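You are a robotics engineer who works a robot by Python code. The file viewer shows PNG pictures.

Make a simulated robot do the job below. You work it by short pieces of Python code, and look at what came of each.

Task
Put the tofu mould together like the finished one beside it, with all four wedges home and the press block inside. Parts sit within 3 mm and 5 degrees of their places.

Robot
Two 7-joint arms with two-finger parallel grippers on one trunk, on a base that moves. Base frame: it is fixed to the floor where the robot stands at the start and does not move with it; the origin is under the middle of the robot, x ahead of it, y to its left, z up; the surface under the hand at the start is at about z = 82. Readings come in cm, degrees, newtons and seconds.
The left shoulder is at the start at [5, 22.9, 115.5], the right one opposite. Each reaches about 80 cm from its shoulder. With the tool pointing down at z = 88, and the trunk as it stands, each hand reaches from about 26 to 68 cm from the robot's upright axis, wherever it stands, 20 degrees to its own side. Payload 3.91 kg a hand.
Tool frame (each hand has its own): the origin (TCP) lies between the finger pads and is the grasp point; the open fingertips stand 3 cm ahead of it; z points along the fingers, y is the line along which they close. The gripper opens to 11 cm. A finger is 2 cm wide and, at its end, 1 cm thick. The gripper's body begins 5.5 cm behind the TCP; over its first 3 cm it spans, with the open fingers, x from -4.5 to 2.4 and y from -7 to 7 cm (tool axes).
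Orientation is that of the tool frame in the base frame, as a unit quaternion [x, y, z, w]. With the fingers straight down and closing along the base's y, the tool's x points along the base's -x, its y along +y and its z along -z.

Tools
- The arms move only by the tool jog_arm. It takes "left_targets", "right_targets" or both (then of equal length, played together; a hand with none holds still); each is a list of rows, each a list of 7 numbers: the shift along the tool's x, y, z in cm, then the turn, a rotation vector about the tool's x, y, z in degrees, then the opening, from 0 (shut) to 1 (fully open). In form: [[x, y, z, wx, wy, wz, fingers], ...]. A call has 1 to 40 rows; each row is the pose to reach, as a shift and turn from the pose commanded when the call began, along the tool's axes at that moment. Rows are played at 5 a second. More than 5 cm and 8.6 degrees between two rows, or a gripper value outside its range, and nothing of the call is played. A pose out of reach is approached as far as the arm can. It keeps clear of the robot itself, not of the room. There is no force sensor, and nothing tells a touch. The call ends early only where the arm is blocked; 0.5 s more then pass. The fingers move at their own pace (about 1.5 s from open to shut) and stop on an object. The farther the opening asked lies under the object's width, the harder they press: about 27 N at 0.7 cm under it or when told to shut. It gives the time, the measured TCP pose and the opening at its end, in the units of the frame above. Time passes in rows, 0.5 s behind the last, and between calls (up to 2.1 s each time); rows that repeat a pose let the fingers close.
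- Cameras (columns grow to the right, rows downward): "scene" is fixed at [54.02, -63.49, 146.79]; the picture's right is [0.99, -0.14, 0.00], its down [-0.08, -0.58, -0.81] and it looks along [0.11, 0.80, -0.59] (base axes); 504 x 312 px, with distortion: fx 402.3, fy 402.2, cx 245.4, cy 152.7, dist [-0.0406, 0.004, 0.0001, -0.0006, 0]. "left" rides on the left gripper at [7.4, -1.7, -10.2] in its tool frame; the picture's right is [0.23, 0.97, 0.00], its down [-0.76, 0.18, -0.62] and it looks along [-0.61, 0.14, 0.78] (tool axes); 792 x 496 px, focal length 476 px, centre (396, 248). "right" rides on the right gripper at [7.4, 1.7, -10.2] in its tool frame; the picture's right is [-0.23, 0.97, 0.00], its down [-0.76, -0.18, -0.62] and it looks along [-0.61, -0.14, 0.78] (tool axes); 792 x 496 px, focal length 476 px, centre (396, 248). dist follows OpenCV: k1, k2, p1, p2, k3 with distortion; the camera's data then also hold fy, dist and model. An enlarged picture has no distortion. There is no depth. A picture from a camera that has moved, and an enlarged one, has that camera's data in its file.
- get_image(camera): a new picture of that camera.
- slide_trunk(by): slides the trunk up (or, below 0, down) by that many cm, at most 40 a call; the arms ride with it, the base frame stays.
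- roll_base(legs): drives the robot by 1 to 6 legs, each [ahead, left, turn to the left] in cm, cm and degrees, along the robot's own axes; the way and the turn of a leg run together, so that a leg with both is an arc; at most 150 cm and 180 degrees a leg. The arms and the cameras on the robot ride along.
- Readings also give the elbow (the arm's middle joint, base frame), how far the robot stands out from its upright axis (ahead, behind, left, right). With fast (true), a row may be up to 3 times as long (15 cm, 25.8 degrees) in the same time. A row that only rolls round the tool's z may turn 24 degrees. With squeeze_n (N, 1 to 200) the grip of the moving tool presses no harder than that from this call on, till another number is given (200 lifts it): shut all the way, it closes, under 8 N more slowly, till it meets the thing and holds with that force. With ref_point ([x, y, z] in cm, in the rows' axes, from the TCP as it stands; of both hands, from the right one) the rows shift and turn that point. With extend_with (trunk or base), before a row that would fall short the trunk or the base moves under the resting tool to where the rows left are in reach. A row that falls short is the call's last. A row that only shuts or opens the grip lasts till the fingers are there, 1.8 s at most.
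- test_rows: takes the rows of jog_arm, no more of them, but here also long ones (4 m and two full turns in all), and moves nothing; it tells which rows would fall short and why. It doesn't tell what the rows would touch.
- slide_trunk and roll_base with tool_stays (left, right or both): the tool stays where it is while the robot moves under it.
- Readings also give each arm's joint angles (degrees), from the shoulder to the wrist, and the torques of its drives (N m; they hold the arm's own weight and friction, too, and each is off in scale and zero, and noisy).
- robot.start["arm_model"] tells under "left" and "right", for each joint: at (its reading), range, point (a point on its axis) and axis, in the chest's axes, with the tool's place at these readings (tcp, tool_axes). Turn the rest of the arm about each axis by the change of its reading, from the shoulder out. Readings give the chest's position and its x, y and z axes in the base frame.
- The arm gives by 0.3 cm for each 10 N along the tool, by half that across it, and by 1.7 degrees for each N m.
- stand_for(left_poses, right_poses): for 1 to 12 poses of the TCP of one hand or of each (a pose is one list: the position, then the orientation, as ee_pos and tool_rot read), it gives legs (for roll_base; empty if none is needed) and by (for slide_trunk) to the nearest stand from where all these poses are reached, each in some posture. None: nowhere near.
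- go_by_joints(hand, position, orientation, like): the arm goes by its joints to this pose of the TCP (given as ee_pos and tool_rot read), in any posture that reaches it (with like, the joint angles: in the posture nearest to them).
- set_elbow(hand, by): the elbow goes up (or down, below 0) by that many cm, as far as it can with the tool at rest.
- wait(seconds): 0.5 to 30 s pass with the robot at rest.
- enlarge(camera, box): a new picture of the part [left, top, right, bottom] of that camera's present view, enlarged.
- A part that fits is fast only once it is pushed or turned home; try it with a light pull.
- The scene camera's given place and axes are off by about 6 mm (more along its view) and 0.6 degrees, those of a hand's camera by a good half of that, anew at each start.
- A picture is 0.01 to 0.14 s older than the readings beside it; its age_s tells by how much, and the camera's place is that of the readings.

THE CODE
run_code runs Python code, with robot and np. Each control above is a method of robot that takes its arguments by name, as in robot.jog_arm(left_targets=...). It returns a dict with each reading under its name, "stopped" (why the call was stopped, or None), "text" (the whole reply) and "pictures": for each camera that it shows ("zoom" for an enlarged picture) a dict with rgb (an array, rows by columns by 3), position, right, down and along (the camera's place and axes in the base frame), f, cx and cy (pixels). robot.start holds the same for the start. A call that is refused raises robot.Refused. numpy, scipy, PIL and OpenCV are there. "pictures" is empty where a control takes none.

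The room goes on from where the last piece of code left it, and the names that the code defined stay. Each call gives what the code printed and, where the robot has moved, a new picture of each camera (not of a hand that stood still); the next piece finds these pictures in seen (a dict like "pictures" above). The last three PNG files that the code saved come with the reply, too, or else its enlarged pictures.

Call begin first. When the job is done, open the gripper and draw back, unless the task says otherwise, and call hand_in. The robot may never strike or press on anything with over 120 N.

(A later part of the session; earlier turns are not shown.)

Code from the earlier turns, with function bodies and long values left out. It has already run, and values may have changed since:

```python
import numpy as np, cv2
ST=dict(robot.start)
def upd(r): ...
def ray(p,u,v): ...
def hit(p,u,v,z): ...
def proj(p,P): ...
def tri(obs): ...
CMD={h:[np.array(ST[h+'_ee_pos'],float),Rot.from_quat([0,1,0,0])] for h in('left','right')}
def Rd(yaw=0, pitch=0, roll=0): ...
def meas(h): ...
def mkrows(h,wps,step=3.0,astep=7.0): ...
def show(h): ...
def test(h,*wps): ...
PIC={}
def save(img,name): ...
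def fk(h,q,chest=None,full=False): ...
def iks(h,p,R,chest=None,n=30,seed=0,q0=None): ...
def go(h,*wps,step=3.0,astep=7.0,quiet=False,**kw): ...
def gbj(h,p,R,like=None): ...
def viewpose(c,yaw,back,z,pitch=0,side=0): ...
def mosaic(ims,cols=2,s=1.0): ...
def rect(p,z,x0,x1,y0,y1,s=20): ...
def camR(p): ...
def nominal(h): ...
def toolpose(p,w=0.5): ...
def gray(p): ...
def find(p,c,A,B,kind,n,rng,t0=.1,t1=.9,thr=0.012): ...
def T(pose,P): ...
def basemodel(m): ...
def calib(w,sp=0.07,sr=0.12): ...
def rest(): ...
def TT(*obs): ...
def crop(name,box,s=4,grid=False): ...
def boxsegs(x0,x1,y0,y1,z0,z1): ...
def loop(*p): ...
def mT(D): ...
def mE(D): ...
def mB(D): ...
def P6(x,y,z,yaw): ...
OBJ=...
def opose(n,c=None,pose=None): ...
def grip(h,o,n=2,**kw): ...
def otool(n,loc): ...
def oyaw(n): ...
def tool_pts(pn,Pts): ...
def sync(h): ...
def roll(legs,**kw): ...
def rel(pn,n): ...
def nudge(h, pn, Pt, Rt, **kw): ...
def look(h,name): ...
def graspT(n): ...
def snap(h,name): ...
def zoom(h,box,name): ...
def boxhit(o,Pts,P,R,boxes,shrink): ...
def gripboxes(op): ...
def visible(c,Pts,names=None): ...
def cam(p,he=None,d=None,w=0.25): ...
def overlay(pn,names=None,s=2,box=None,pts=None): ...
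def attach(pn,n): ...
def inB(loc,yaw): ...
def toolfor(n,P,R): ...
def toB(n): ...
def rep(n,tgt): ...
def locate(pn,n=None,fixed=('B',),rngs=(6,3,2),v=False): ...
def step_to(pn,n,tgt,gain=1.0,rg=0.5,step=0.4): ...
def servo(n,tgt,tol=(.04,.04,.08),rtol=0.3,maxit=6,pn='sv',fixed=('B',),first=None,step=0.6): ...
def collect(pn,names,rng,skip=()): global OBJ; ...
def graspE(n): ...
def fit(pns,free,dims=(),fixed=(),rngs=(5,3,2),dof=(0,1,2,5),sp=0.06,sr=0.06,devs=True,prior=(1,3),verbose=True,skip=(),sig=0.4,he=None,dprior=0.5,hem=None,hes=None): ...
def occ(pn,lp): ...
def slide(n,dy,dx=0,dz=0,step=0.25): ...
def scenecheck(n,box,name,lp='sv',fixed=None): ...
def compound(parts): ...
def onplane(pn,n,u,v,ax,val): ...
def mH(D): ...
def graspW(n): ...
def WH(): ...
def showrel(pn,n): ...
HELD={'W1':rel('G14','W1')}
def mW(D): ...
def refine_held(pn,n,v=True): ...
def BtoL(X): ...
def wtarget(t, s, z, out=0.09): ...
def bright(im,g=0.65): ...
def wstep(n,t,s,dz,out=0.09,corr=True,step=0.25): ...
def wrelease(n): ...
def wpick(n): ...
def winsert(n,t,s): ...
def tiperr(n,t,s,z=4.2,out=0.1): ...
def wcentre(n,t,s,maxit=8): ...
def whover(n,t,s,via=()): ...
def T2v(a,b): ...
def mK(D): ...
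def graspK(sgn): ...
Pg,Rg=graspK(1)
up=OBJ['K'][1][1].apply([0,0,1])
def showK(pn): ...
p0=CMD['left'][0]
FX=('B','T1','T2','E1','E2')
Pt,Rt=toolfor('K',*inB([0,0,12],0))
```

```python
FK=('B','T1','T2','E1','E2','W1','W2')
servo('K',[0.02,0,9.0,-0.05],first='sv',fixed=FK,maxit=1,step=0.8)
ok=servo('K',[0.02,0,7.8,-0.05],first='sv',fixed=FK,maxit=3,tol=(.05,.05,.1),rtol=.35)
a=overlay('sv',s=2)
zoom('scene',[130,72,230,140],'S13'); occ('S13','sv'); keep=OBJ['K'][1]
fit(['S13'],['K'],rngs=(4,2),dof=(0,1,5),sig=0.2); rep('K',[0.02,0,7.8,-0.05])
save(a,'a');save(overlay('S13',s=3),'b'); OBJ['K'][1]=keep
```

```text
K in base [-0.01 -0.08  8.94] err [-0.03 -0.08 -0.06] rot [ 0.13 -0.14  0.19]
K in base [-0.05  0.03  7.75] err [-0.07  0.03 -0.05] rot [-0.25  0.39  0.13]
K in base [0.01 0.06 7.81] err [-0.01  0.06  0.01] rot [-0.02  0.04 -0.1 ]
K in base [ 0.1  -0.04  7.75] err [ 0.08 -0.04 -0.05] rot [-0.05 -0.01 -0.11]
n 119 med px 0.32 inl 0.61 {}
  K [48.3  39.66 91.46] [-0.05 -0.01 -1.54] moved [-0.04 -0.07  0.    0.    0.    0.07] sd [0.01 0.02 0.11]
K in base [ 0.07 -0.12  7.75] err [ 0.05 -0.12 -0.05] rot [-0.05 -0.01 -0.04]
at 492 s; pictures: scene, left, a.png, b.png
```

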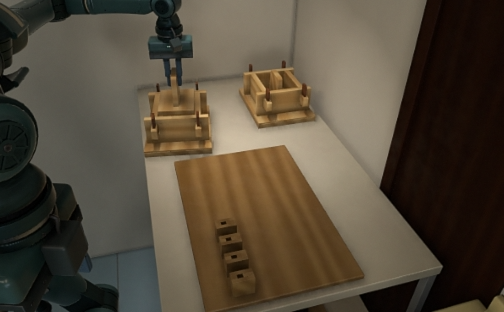

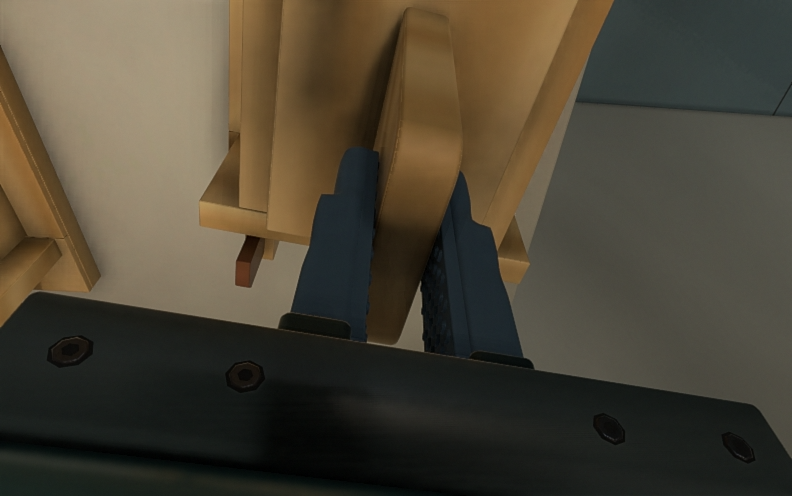

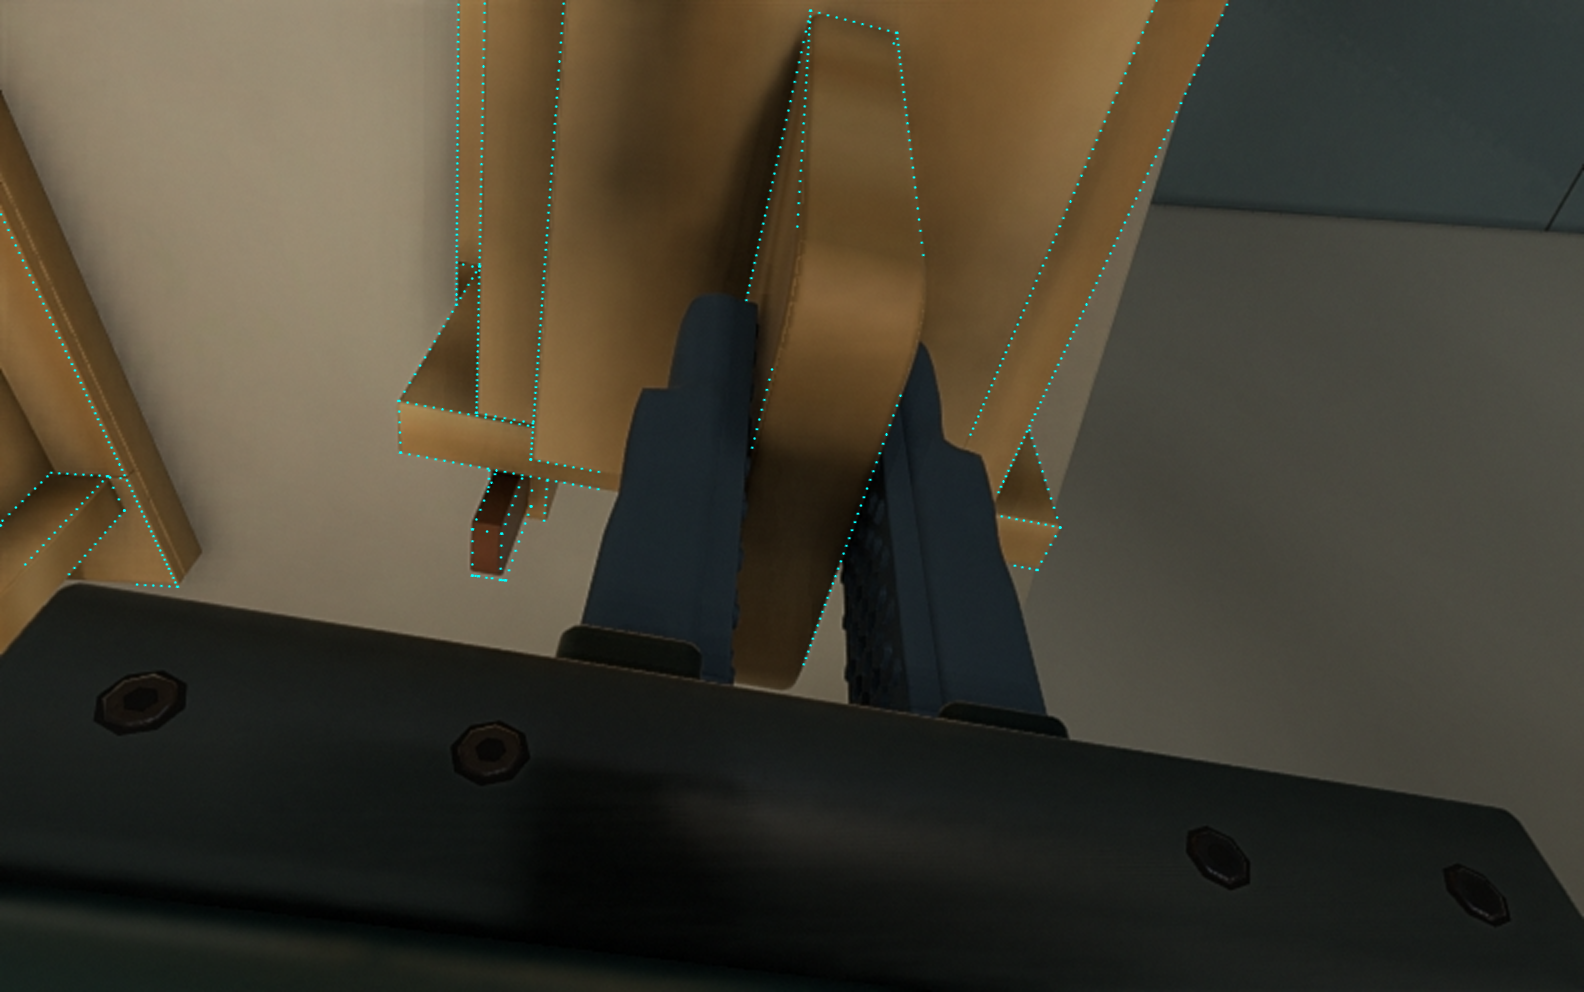

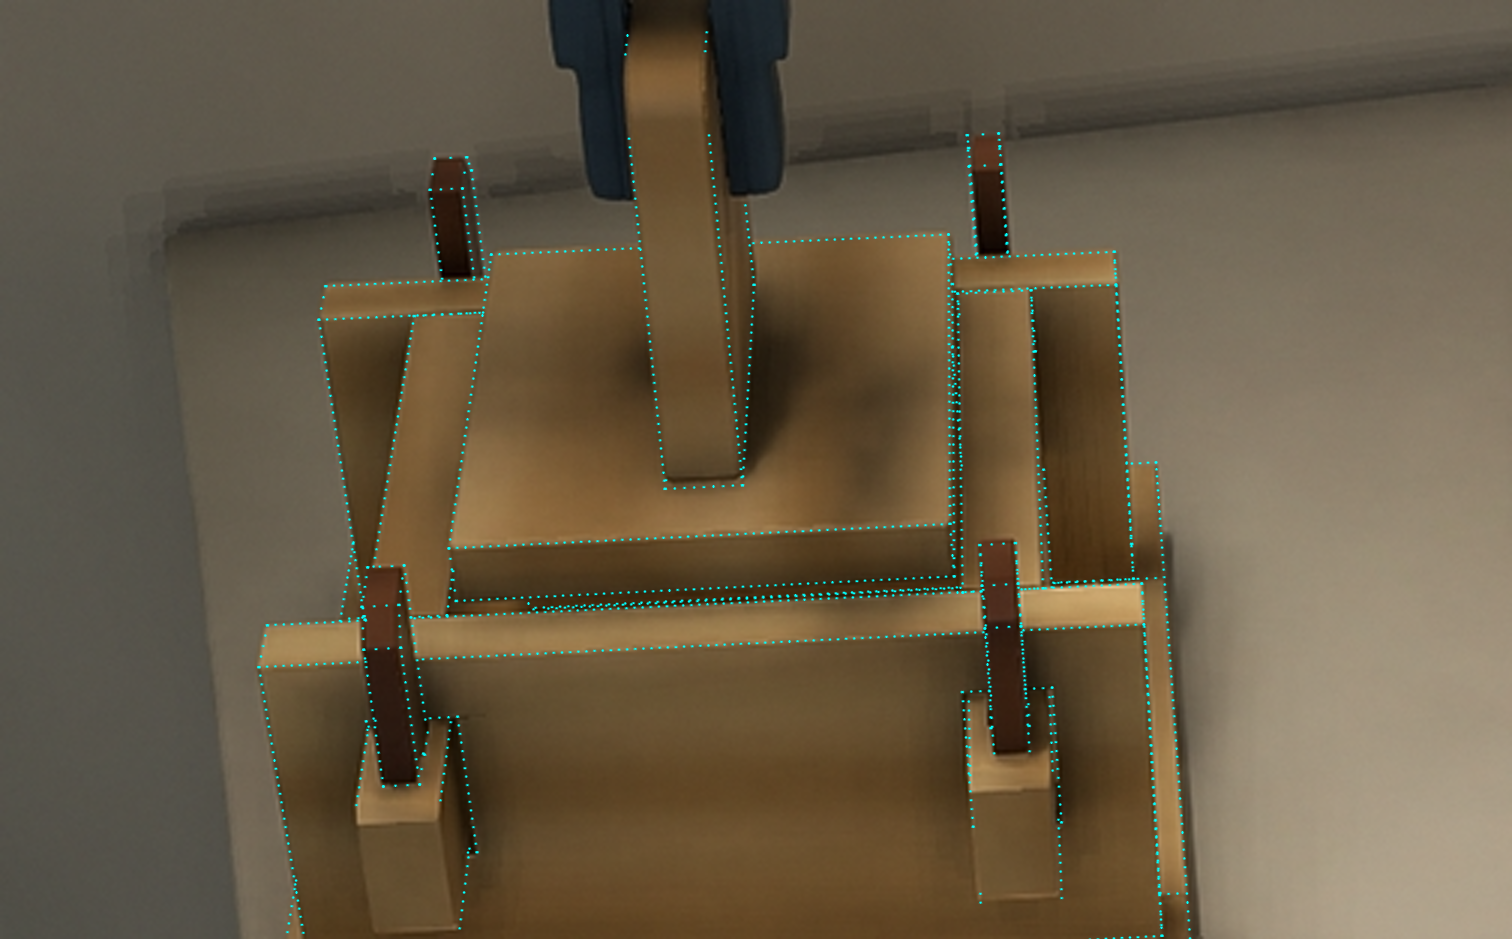

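```python
def kstep(dz,gain=0.5,step=0.3):
    p,R=toB('K'); d=(np.array([0.02,0.0])-p[:2])*gain
    slide('K',d[1],dx=d[0],dz=dz,step=step); z0=p[2]
    look('left','sv'); locate('sv','K',fixed=FK); p,R=toB('K'); c=cam(PIC['sv'])
    print('z %.2f'%p[2],'moved %.2f of %.2f'%(p[2]-z0,dz),'xy',p[:2],'rot',np.degrees(R.as_rotvec()),'lag %.2f'%(c['P'][2]-CMD['left'][0][2]),'tq',ST['left_joint torques'])
    return p[2]-z0-dz,p[2]
for dz in(-0.15,-0.4,-0.5):
    e,z=kstep(dz,step=0.15)
    if e>0.17: print('resistance');break
zoom('scene',[130,72,230,140],'S13'); occ('S13','sv'); save(overlay('S13',s=2),'b')
```

```text
z 7.65 moved -0.10 of -0.15 xy [ 0.02 -0.02] rot [-0.04  0.03 -0.15] lag 0.03 tq [9.19, 2.73, 7.12, 0.35, -0.03, 0.04, -0.01]
z 7.21 moved -0.44 of -0.40 xy [ 0.04 -0.01] rot [-0.05  0.04 -0.16] lag -0.01 tq [9.75, 3.26, 7.12, 0.53, -0.01, 0.04, -0.01]
z 6.84 moved -0.37 of -0.50 xy [ 0.08 -0.1 ] rot [-0.03  0.05 -0.24] lag 0.12 tq [9.44, 3.71, 7.07, 0.41, -0.02, 0.01, -0.01]
at 497 s; pictures: scene, left, b.png
```

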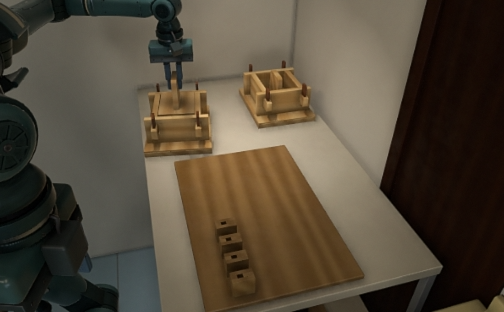

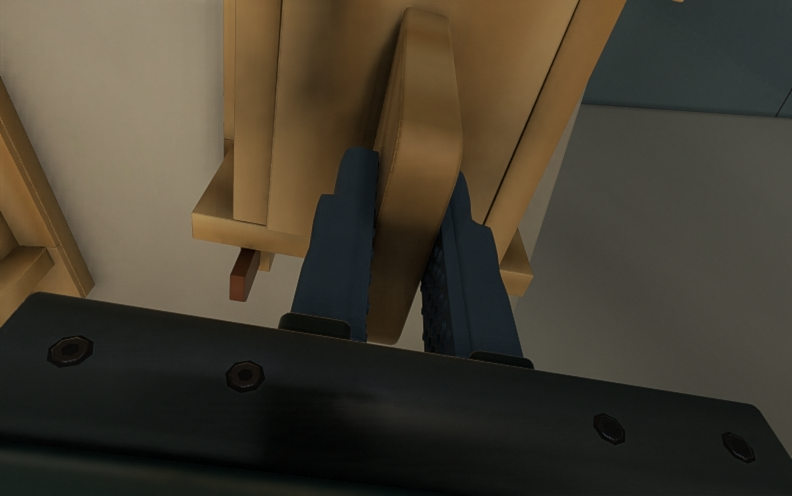

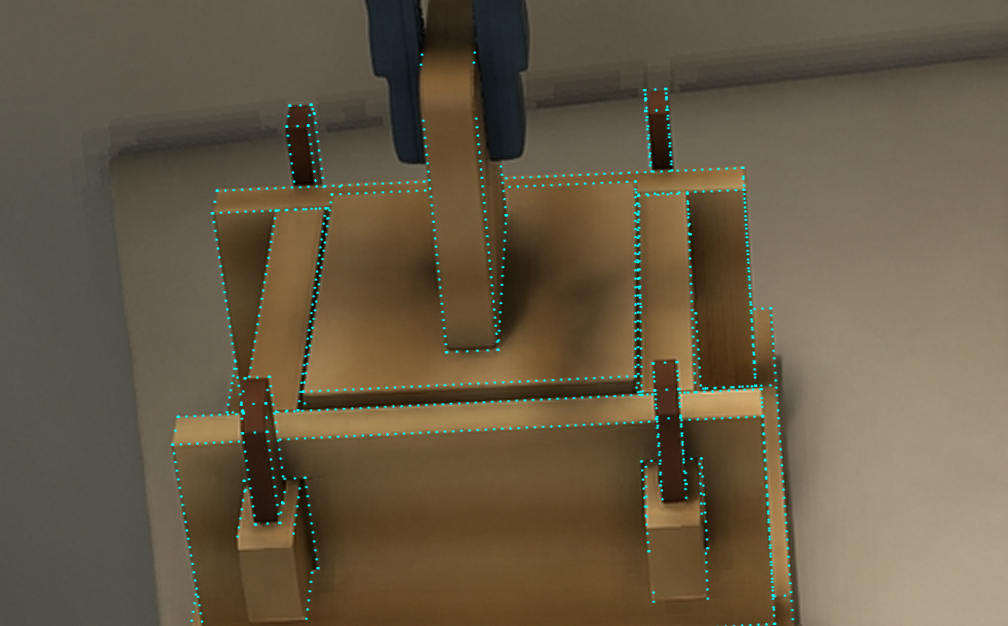

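```python
good=True
for dz in(-1.0,-1.5,-1.5,-1.5):
    e,z=kstep(dz,step=0.4,gain=0.6)
    if e>0.25: print('resistance');good=False;break
if good:
    e,z=kstep(-(z-0.3),step=0.3)
    e,z=kstep(-(z+0.1),step=0.15)
zoom('scene',[130,72,230,140],'S13'); occ('S13','sv'); save(overlay('S13',s=2),'b')
```

```text
z 5.70 moved -1.15 of -1.00 xy [0.02 0.  ] rot [-0.09  0.03 -0.13] lag -0.03 tq [9.6, 3.84, 7.15, 0.43, -0.03, 0.01, -0.01]
z 4.27 moved -1.42 of -1.50 xy [0.05 0.06] rot [-0.01  0.06 -0.15] lag 0.05 tq [9.35, 4.05, 7.11, 0.61, -0.02, 0.02, -0.01]
z 2.77 moved -1.50 of -1.50 xy [-0.08  0.07] rot [-0.08  0.21 -0.21] lag 0.05 tq [9.26, 4.65, 7.07, 0.61, -0.03, 0.02, -0.01]
z 1.25 moved -1.52 of -1.50 xy [-0.04  0.01] rot [-0.11 -0.   -0.24] lag 0.03 tq [9.13, 4.68, 7.0, 0.74, 0.0, 0.01, -0.01]
z 0.32 moved -0.93 of -0.95 xy [0.09 0.04] rot [-0.04 -0.05 -0.26] lag 0.05 tq [9.84, 4.79, 7.03, 0.81, -0.02, 0.05, -0.02]
z 0.16 moved -0.16 of -0.42 xy [0.11 0.04] rot [-0.04 -0.11 -0.22] lag 0.31 tq [6.68, 3.26, 4.78, 1.38, 0.18, 0.42, 0.01]
at 506 s; pictures: scene, left, b.png
```

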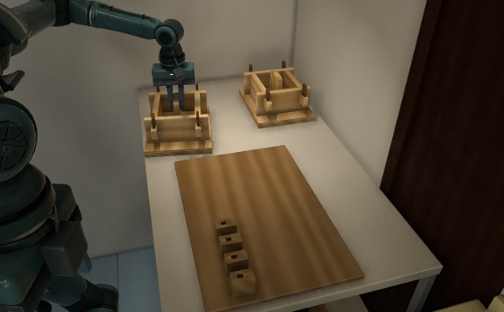

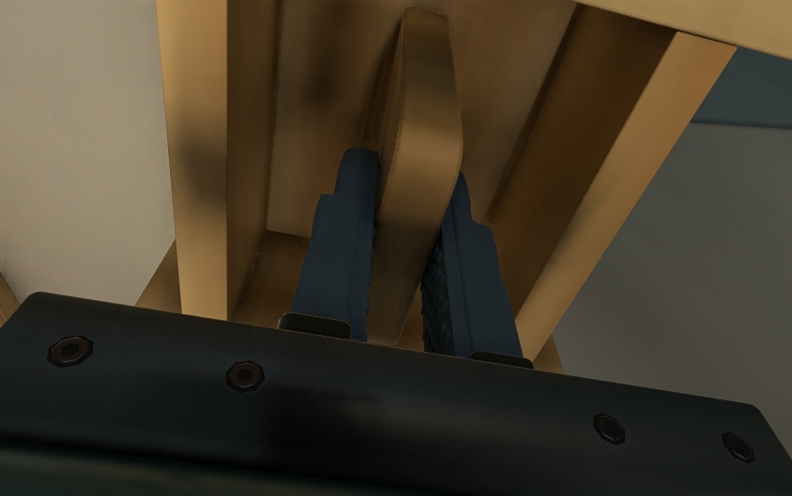

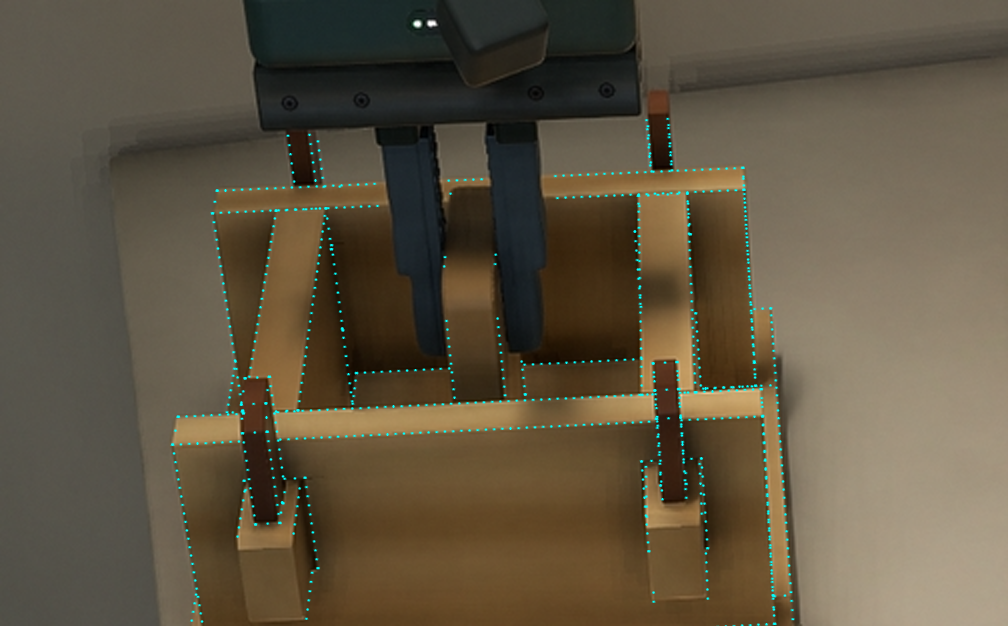

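```python
e,z=kstep(0.33,gain=0.0,step=0.15)
e,z=kstep(-(z-0.1),gain=0.8,step=0.1)
grip('left',0.18,1,quiet=True);grip('left',0.34,2,quiet=True)
p0=CMD['left'][0]
go('left',(p0+[0,0,5],None,None,1.2),(p0+[0,0,12],None,None,2.5))
go('left',([48,27,103],Rd(88),1.0),quiet=True); look('left','Z0')
go('left',([41,39,105],Rd(0,-5)),quiet=True); look('left','Z1')
go('left',([48,52,103],Rd(-91)),quiet=True); look('left','Z2')
go('left',([50,44,106],Rd(-45,-12)),quiet=True); look('left','Z3')
ALL=['T1','T2','E1','E2','W1','W2','W3','W4','K']
ZP=['Z0','Z1','Z2','Z3']
fit(ZP,ALL,fixed=['B'],rngs=(5,3,2),sp=0.12,sr=0.1,dof=range(6),prior=(.15,1),verbose=False)
for n,tg in dict(T1=[-5.8,0,-.5,90],T2=[5.8,0,-.5,90],E1=[0,7.3,0,0],E2=[0,-7.3,0,0],W1=[5.8,8.15,5.95,90],W2=[-5.8,8.15,5.95,90],W3=[5.8,-8.15,5.95,-90],W4=[-5.8,-8.15,5.95,-90],K=[0,0,0,0]).items(): rep(n,tg)
save(mosaic([overlay(n,s=1) for n in ZP]),'a');save(mosaic([PIC[n]['rgb'] for n in ZP]),'b')
```

```text
z 0.16 moved 0.00 of 0.33 xy [-0.01 -0.09] rot [-0.07 -0.1  -0.22] lag -0.01 tq [8.53, 4.92, 6.36, 0.58, -0.06, -0.08, 0.0]
z 0.16 moved 0.00 of -0.06 xy [0.09 0.15] rot [-0.06 -0.11 -0.21] lag 0.05 tq [9.16, 3.98, 6.64, 0.76, -0.07, 0.2, -0.03]
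left t 511.9 pos [ 48.14  39.51 105.02] err [-0.1  -0.08  0.06] rot err [0.07 0.05 0.08] open 3.77 elb [19.35, 46.46, 119.36] J [75.6, 85.0, -66.9, 103.3, 90.5, -99.0, 106.2] chest 119.82
T1 in base [-5.87 -0.01 -0.49] err [-0.07 -0.01  0.01] rot [ 0.15 -0.11  0.04]
T2 in base [ 5.84  0.04 -0.51] err [ 0.04  0.04 -0.01] rot [-0.14  0.01  0.06]
E1 in base [-0.08  7.39  0.03] err [-0.08  0.09  0.03] rot [-0.08  0.06 -0.25]
E2 in base [ 0.02 -7.37  0.03] err [ 0.02 -0.07  0.03] rot [ 0.02 -0.06 -0.18]
W1 in base [5.91 8.21 5.91] err [ 0.11  0.06 -0.04] rot [ 0.94 -0.89  0.92]
W2 in base [-5.91  8.26  5.94] err [-0.11  0.11 -0.01] rot [ 0.64 -0.14 -1.05]
W3 in base [ 5.87 -8.31  5.91] err [ 0.07 -0.16 -0.04] rot [0.11 0.15 0.72]
W4 in base [-5.91 -8.24  5.88] err [-0.11 -0.09 -0.07] rot [-1.16  0.21  0.8 ]
K in base [0.03 0.18 0.1 ] err [0.03 0.18 0.1 ] rot [-0.11 -0.14 -0.19]
at 523 s; pictures: scene, left, a.png, b.png
```

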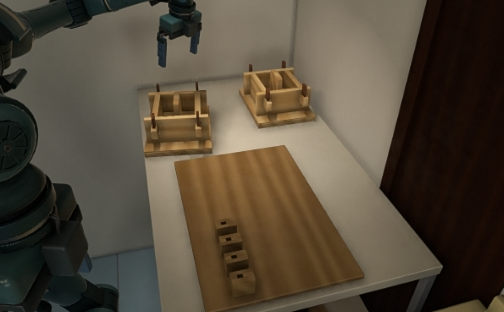

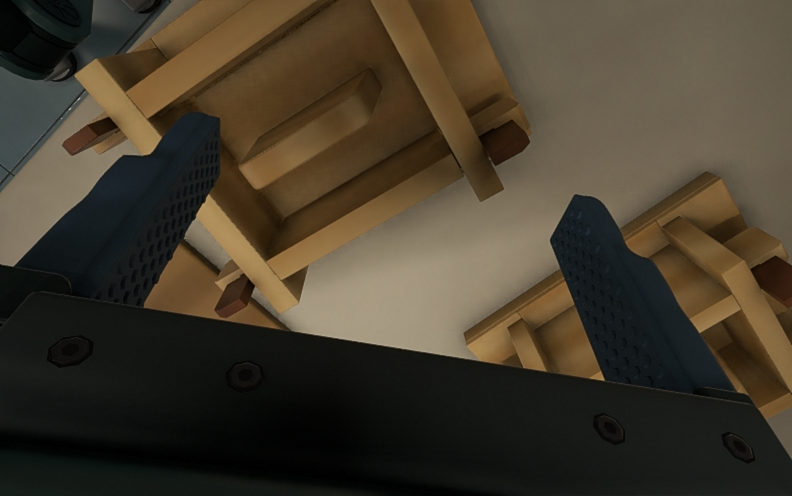

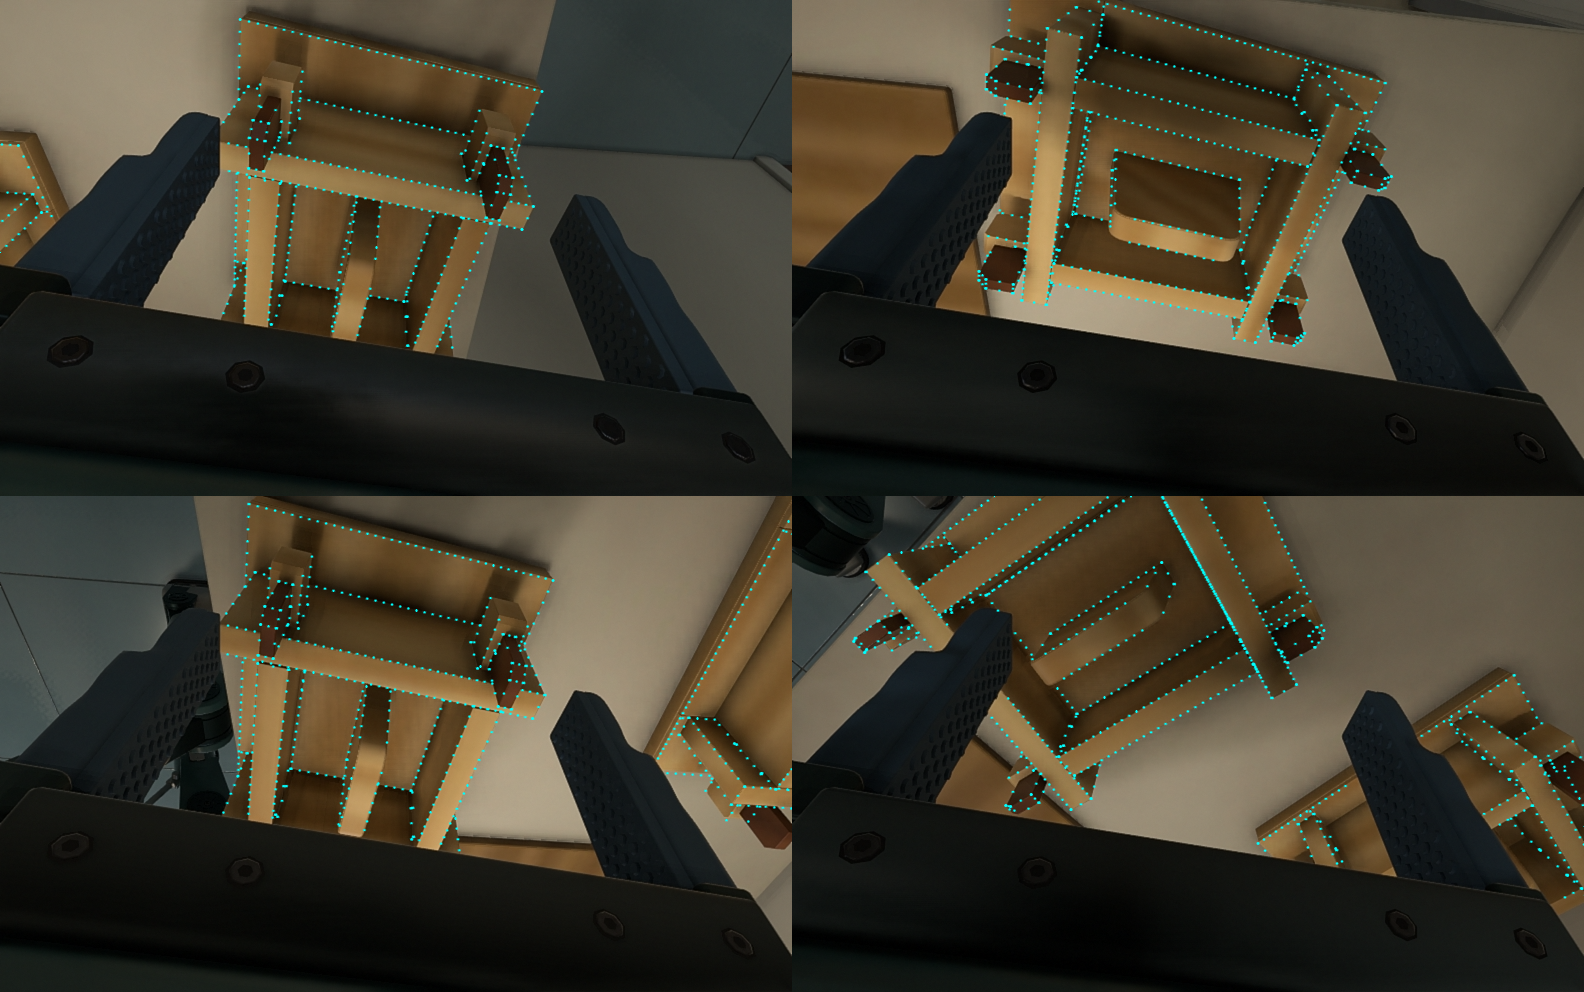

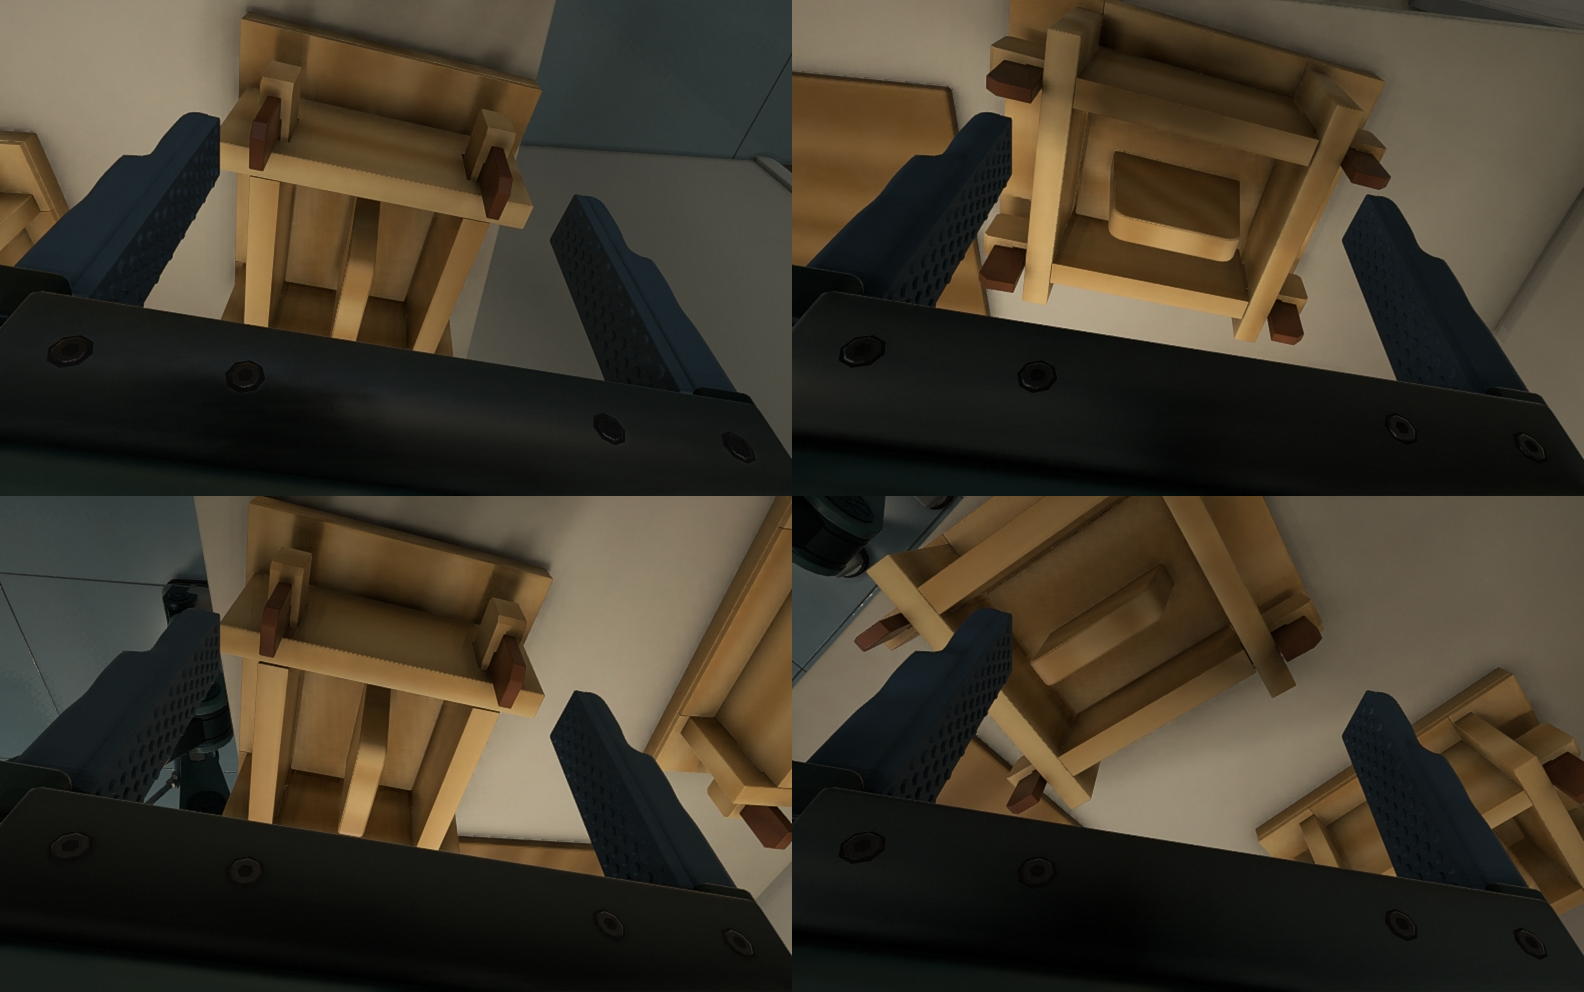

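```python
saveOBJ=dict(OBJ); PB,RB=OBJ['BM'][1]
tgs=dict(T1=[-5.8,0,-.5,90],T2=[5.8,0,-.5,90],E1=[0,7.3,0,0],E2=[0,-7.3,0,0],W1=[5.8,8.15,5.95,90],W2=[-5.8,8.15,5.95,90],W3=[5.8,-8.15,5.95,-90],W4=[-5.8,-8.15,5.95,-90],K=[0,0,0,0])
try:
    OBJ.clear(); OBJ['B']=[mB,(PB,RB)]
    for n,tg in tgs.items(): OBJ[n]=[saveOBJ[n][0],inB(tg[:3],tg[3])]
    MP=['M0','M1','M2','M2z']
    fit(MP,ALL,fixed=['B'],rngs=(5,3,2),sp=0.12,sr=0.1,dof=(0,1,2),prior=(.15,1),verbose=False)
    for n,tg in tgs.items(): rep(n,tg)
    save(mosaic([overlay(n,s=1) for n in MP]),'a')
finally:
    OBJ.clear();OBJ.update(saveOBJ)
```

```text
T1 in base [-5.78 -0.03 -0.45] err [ 0.02 -0.03  0.05] rot [0. 0. 0.]
T2 in base [ 5.82 -0.07 -0.42] err [ 0.02 -0.07  0.08] rot [0. 0. 0.]
E1 in base [0.02 7.32 0.08] err [0.02 0.02 0.08] rot [0. 0. 0.]
E2 in base [ 0.01 -7.35  0.11] err [ 0.01 -0.05  0.11] rot [0. 0. 0.]
W1 in base [5.87 8.18 6.04] err [0.07 0.03 0.09] rot [0. 0. 0.]
W2 in base [-5.78  8.23  5.95] err [ 0.02  0.08 -0.  ] rot [0. 0. 0.]
W3 in base [ 5.8  -8.22  6.  ] err [ 0.   -0.07  0.05] rot [0. 0. 0.]
W4 in base [-5.78 -8.21  5.99] err [ 0.02 -0.06  0.04] rot [0. 0. 0.]
K in base [ 0.01 -0.03  0.14] err [ 0.01 -0.03  0.14] rot [0. 0. 0.]
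at 523 s; pictures: a.png
```

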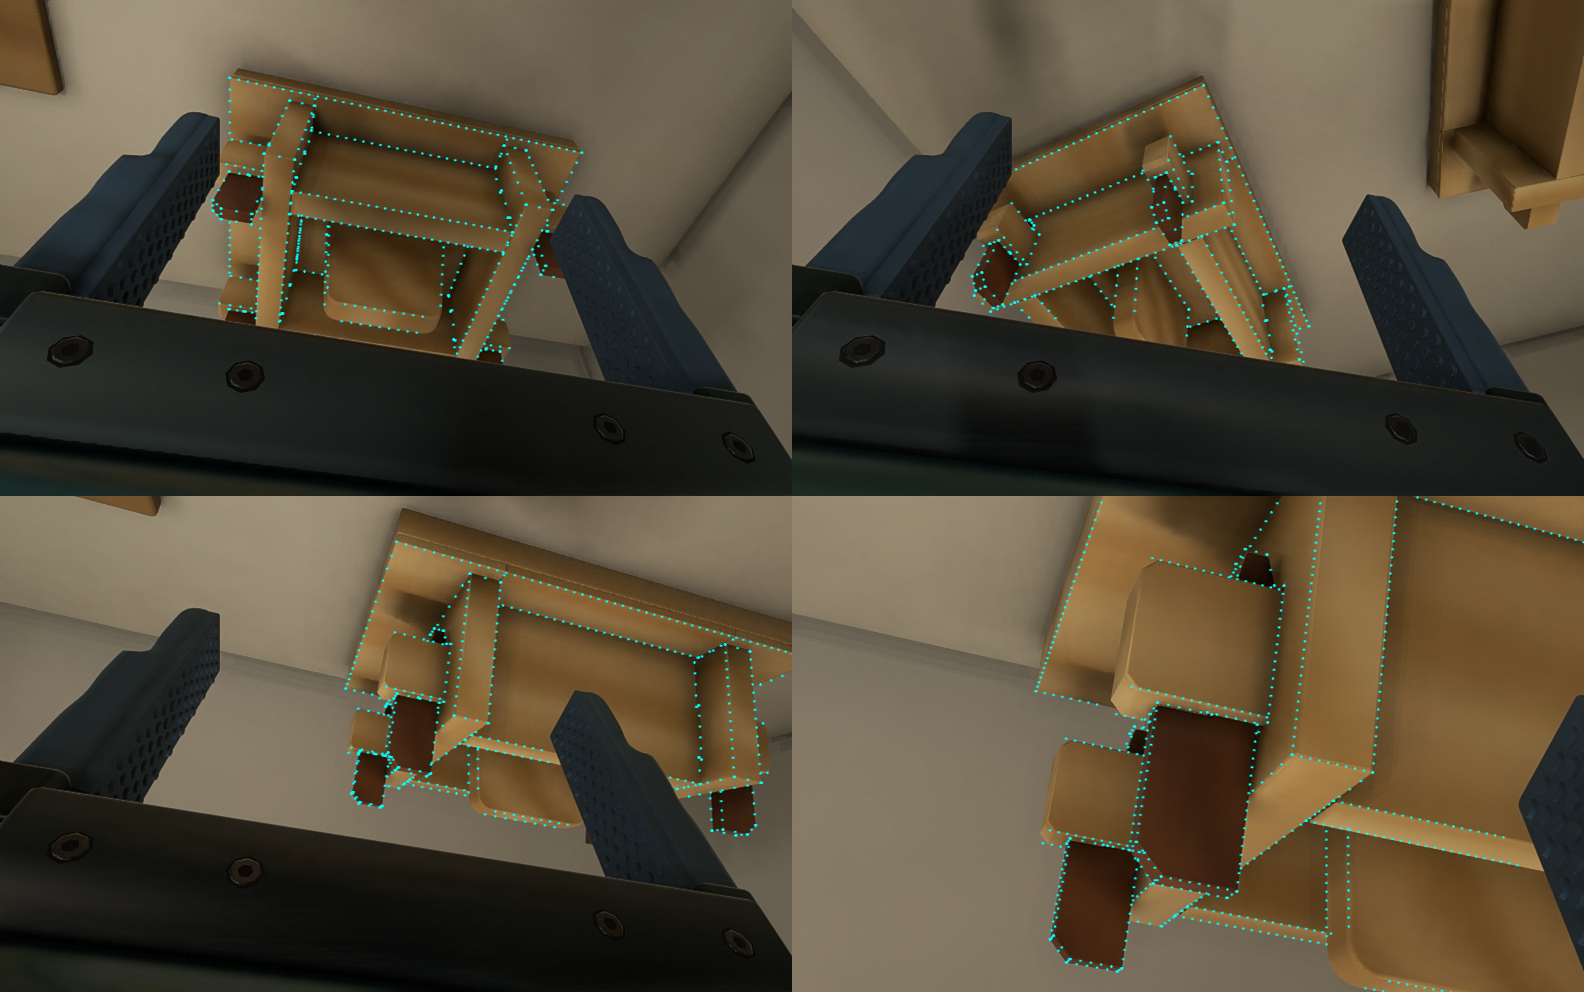

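```python
Pg,Rg=graspK(1)
go('left',([48.2,40,106],Rd(20),0.36),quiet=True)
go('left',(Pg+[0,0,10],Rg),quiet=True)
go('left',(Pg+[0,0,4],Rg),step=2,quiet=True)
look('left','g1'); fit(['g1'],[],fixed=FK+('K',),rngs=(6,3,2),sp=0.1,sr=0.08,verbose=False)
go('left',nudge('left','g1',Pg,Rg),step=1.0,quiet=True)
look('left','g2'); fit(['g2'],[],fixed=FK+('K',),rngs=(6,3,2),sp=0.1,sr=0.08,verbose=False); showK('g2')
p,R=rel('g2','K')
if abs(p[1]-0.03)>0.06: go('left',(CMD['left'][0]+CMD['left'][1].apply([0,p[1]-0.03,0]),),quiet=True)
grip('left',0.19,1,quiet=True); grip('left',0.0,3,quiet=True)
look('left','sv'); fit(['sv'],['K'],fixed=FK,rngs=(6,3,2),sp=0.1,sr=0.1,dof=(0,1,5),prior=(.1,.3),verbose=False); showK('sv'); rep('K',[0,0,.1,0])
HELD.clear();HELD['K']=rel('sv','K')
e,z=kstep(0.15,gain=0.0,step=0.1)
for i in range(4):
    p,R=toB('K')
    if np.all(abs(p[:2]-[0,0])<0.07): break
    e,z=kstep(0,gain=0.55)
```

```text
K in tool [ 0.11 -0.07  9.13] [-0.15  0.05 -0.05]
K in tool [0.08 0.05 9.02] [-0.16  0.05 -0.07]
K in base [0.01 0.17 0.1 ] err [0.01 0.17 0.  ] rot [-0.11 -0.14 -0.14]
z 0.23 moved 0.13 of 0.15 xy [-0.02  0.17] rot [-0.17  0.01 -0.13] lag -0.07 tq [8.97, 7.68, 7.0, 0.88, -0.04, 0.02, -0.02]
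z 0.23 moved 0.00 of 0.00 xy [-0.02  0.1 ] rot [-0.14 -0.06 -0.14] lag -0.07 tq [8.64, 7.45, 6.94, 0.84, -0.02, 0.07, -0.01]
z 0.22 moved -0.01 of 0.00 xy [-0.03  0.08] rot [-0.16 -0.03 -0.14] lag -0.09 tq [9.24, 7.81, 6.98, 0.96, -0.01, 0.05, -0.02]
z 0.27 moved 0.05 of 0.00 xy [ 0.08 -0.02] rot [-0.12 -0.12 -0.15] lag -0.03 tq [9.27, 7.7, 6.99, 1.01, -0.02, 0.07, -0.02]
z 0.27 moved -0.00 of 0.00 xy [ 0.07 -0.02] rot [-0.13 -0.12 -0.15] lag -0.04 tq [9.23, 7.91, 6.98, 1.02, -0.01, 0.05, -0.02]
at 539 s; pictures: scene, left
```

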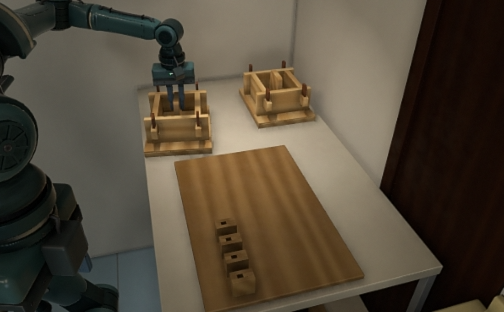

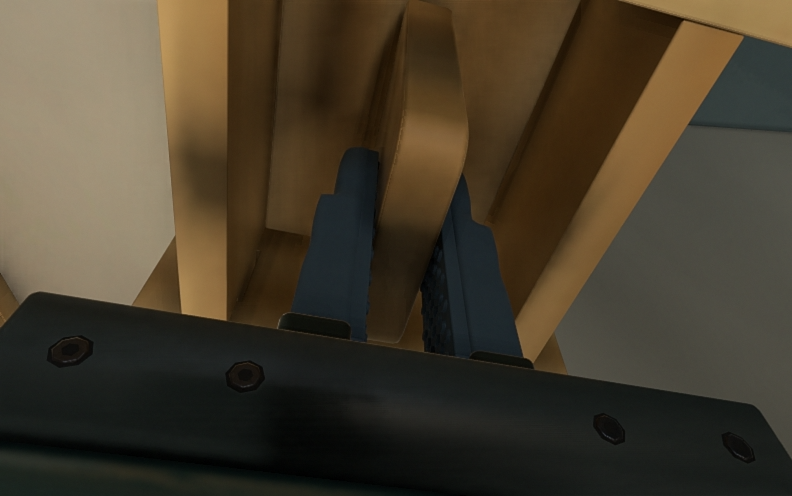

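```python
e,z=kstep(-0.2,gain=0.3,step=0.1)
grip('left',0.18,1,quiet=True);grip('left',0.34,2,quiet=True)
p0=CMD['left'][0]
go('left',(p0+[0,0,5],None,None,1.2),(p0+[0,0,12],None,None,2.5),quiet=True)
go('left',([48,27,103],Rd(88),1.0),quiet=True); look('left','Z0')
go('left',([41,39,105],Rd(0,-5)),quiet=True); look('left','Z1')
go('left',([48,52,103],Rd(-91)),quiet=True); look('left','Z2')
go('left',([50,44,106],Rd(-45,-12)),quiet=True); look('left','Z3')
fit(ZP,ALL,fixed=['B'],rngs=(5,3,2),sp=0.12,sr=0.1,dof=range(6),prior=(.15,1),verbose=False)
tgs=dict(T1=[-5.8,0,-.5,90],T2=[5.8,0,-.5,90],E1=[0,7.33,0,0],E2=[0,-7.33,0,0],W1=[5.8,8.2,5.93,90],W2=[-5.8,8.2,5.93,90],W3=[5.8,-8.2,5.93,-90],W4=[-5.8,-8.2,5.93,-90],K=[0,0,0.06,0])
for n,tg in tgs.items(): rep(n,tg)
go('left',([38,24,112],Rd(0)))
rest()
zoom('scene',[130,55,330,170],'Sf');save(crop('Sf',[0,0,504,290],3),'a')
```

```text
z 0.10 moved -0.17 of -0.20 xy [-0.02 -0.08] rot [-0.13  0.03 -0.17] lag -0.00 tq [8.1, 7.9, 6.16, 0.96, -0.01, -0.15, -0.02]
T1 in base [-5.86 -0.02 -0.49] err [-0.06 -0.02  0.01] rot [ 0.1  -0.09  0.05]
T2 in base [ 5.84  0.   -0.52] err [ 0.04  0.   -0.02] rot [-0.23  0.06  0.02]
E1 in base [-0.07  7.35  0.04] err [-0.07  0.02  0.04] rot [-0.34  0.02 -0.26]
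E2 in base [ 0.03 -7.36  0.03] err [ 0.03 -0.03  0.03] rot [ 0.08 -0.04 -0.18]
W1 in base [5.91 8.21 5.9 ] err [ 0.11  0.01 -0.03] rot [ 1.16 -1.1   0.54]
W2 in base [-5.91  8.27  5.93] err [-0.11  0.07  0.  ] rot [ 1.05 -0.18 -1.36]
W3 in base [ 5.88 -8.3   5.9 ] err [ 0.08 -0.1  -0.03] rot [0.18 0.   0.27]
W4 in base [-5.9  -8.24  5.88] err [-0.1  -0.04 -0.05] rot [-1.06  0.26  0.77]
K in base [-0.03 -0.06  0.12] err [-0.03 -0.06  0.06] rot [-0.03 -0.15 -0.18]
left t 557.7 pos [ 38.19  23.81 112.2 ] err [ 0.19 -0.19  0.2 ] rot err [0. 0. 0.] open 11.02 elb [22.51, 45.84, 118.29] J [68.5, 77.6, -39.0, 134.7, 108.7, -114.2, 58.9] chest 119.72
at 558 s; pictures: scene, left, a.png
```

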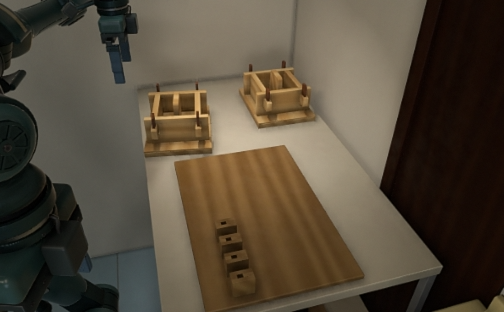

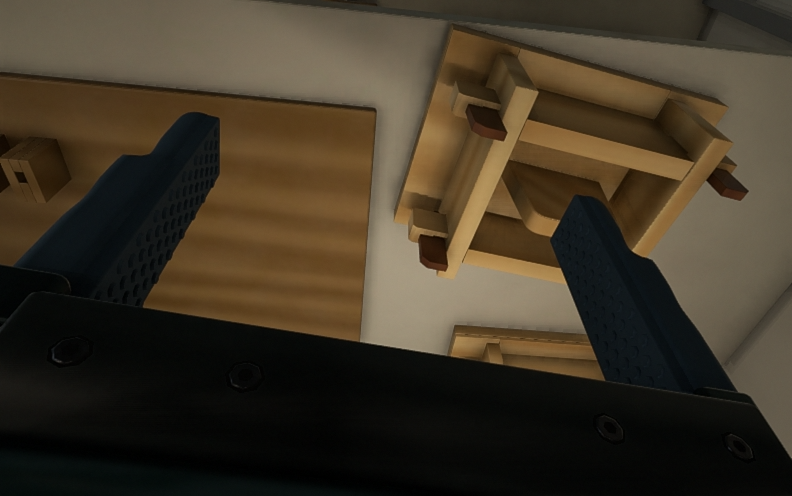

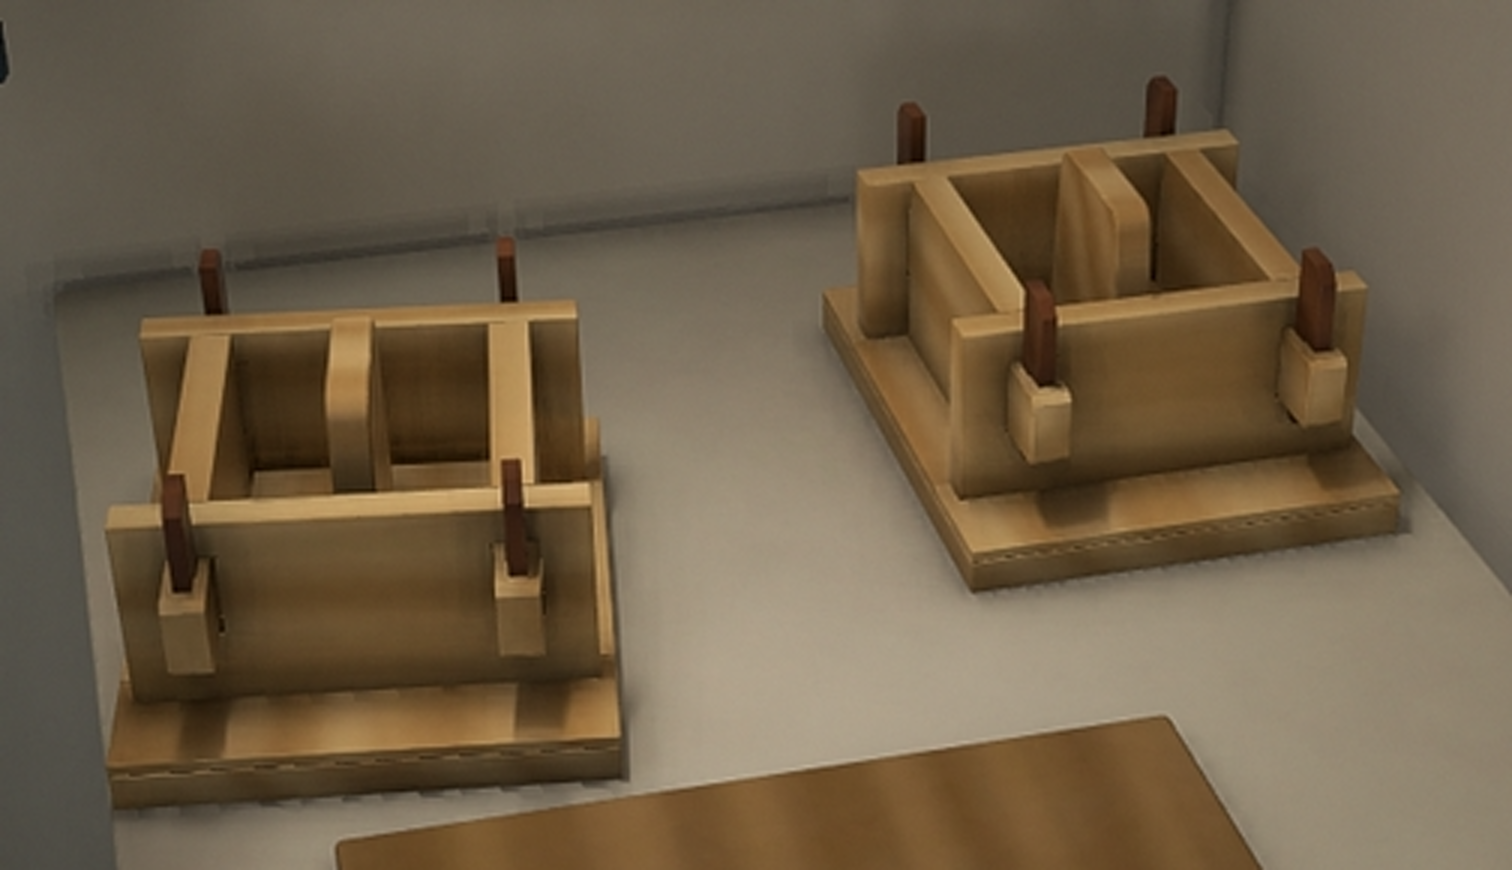

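Request:
hand_in()

```text
Handed in.
```

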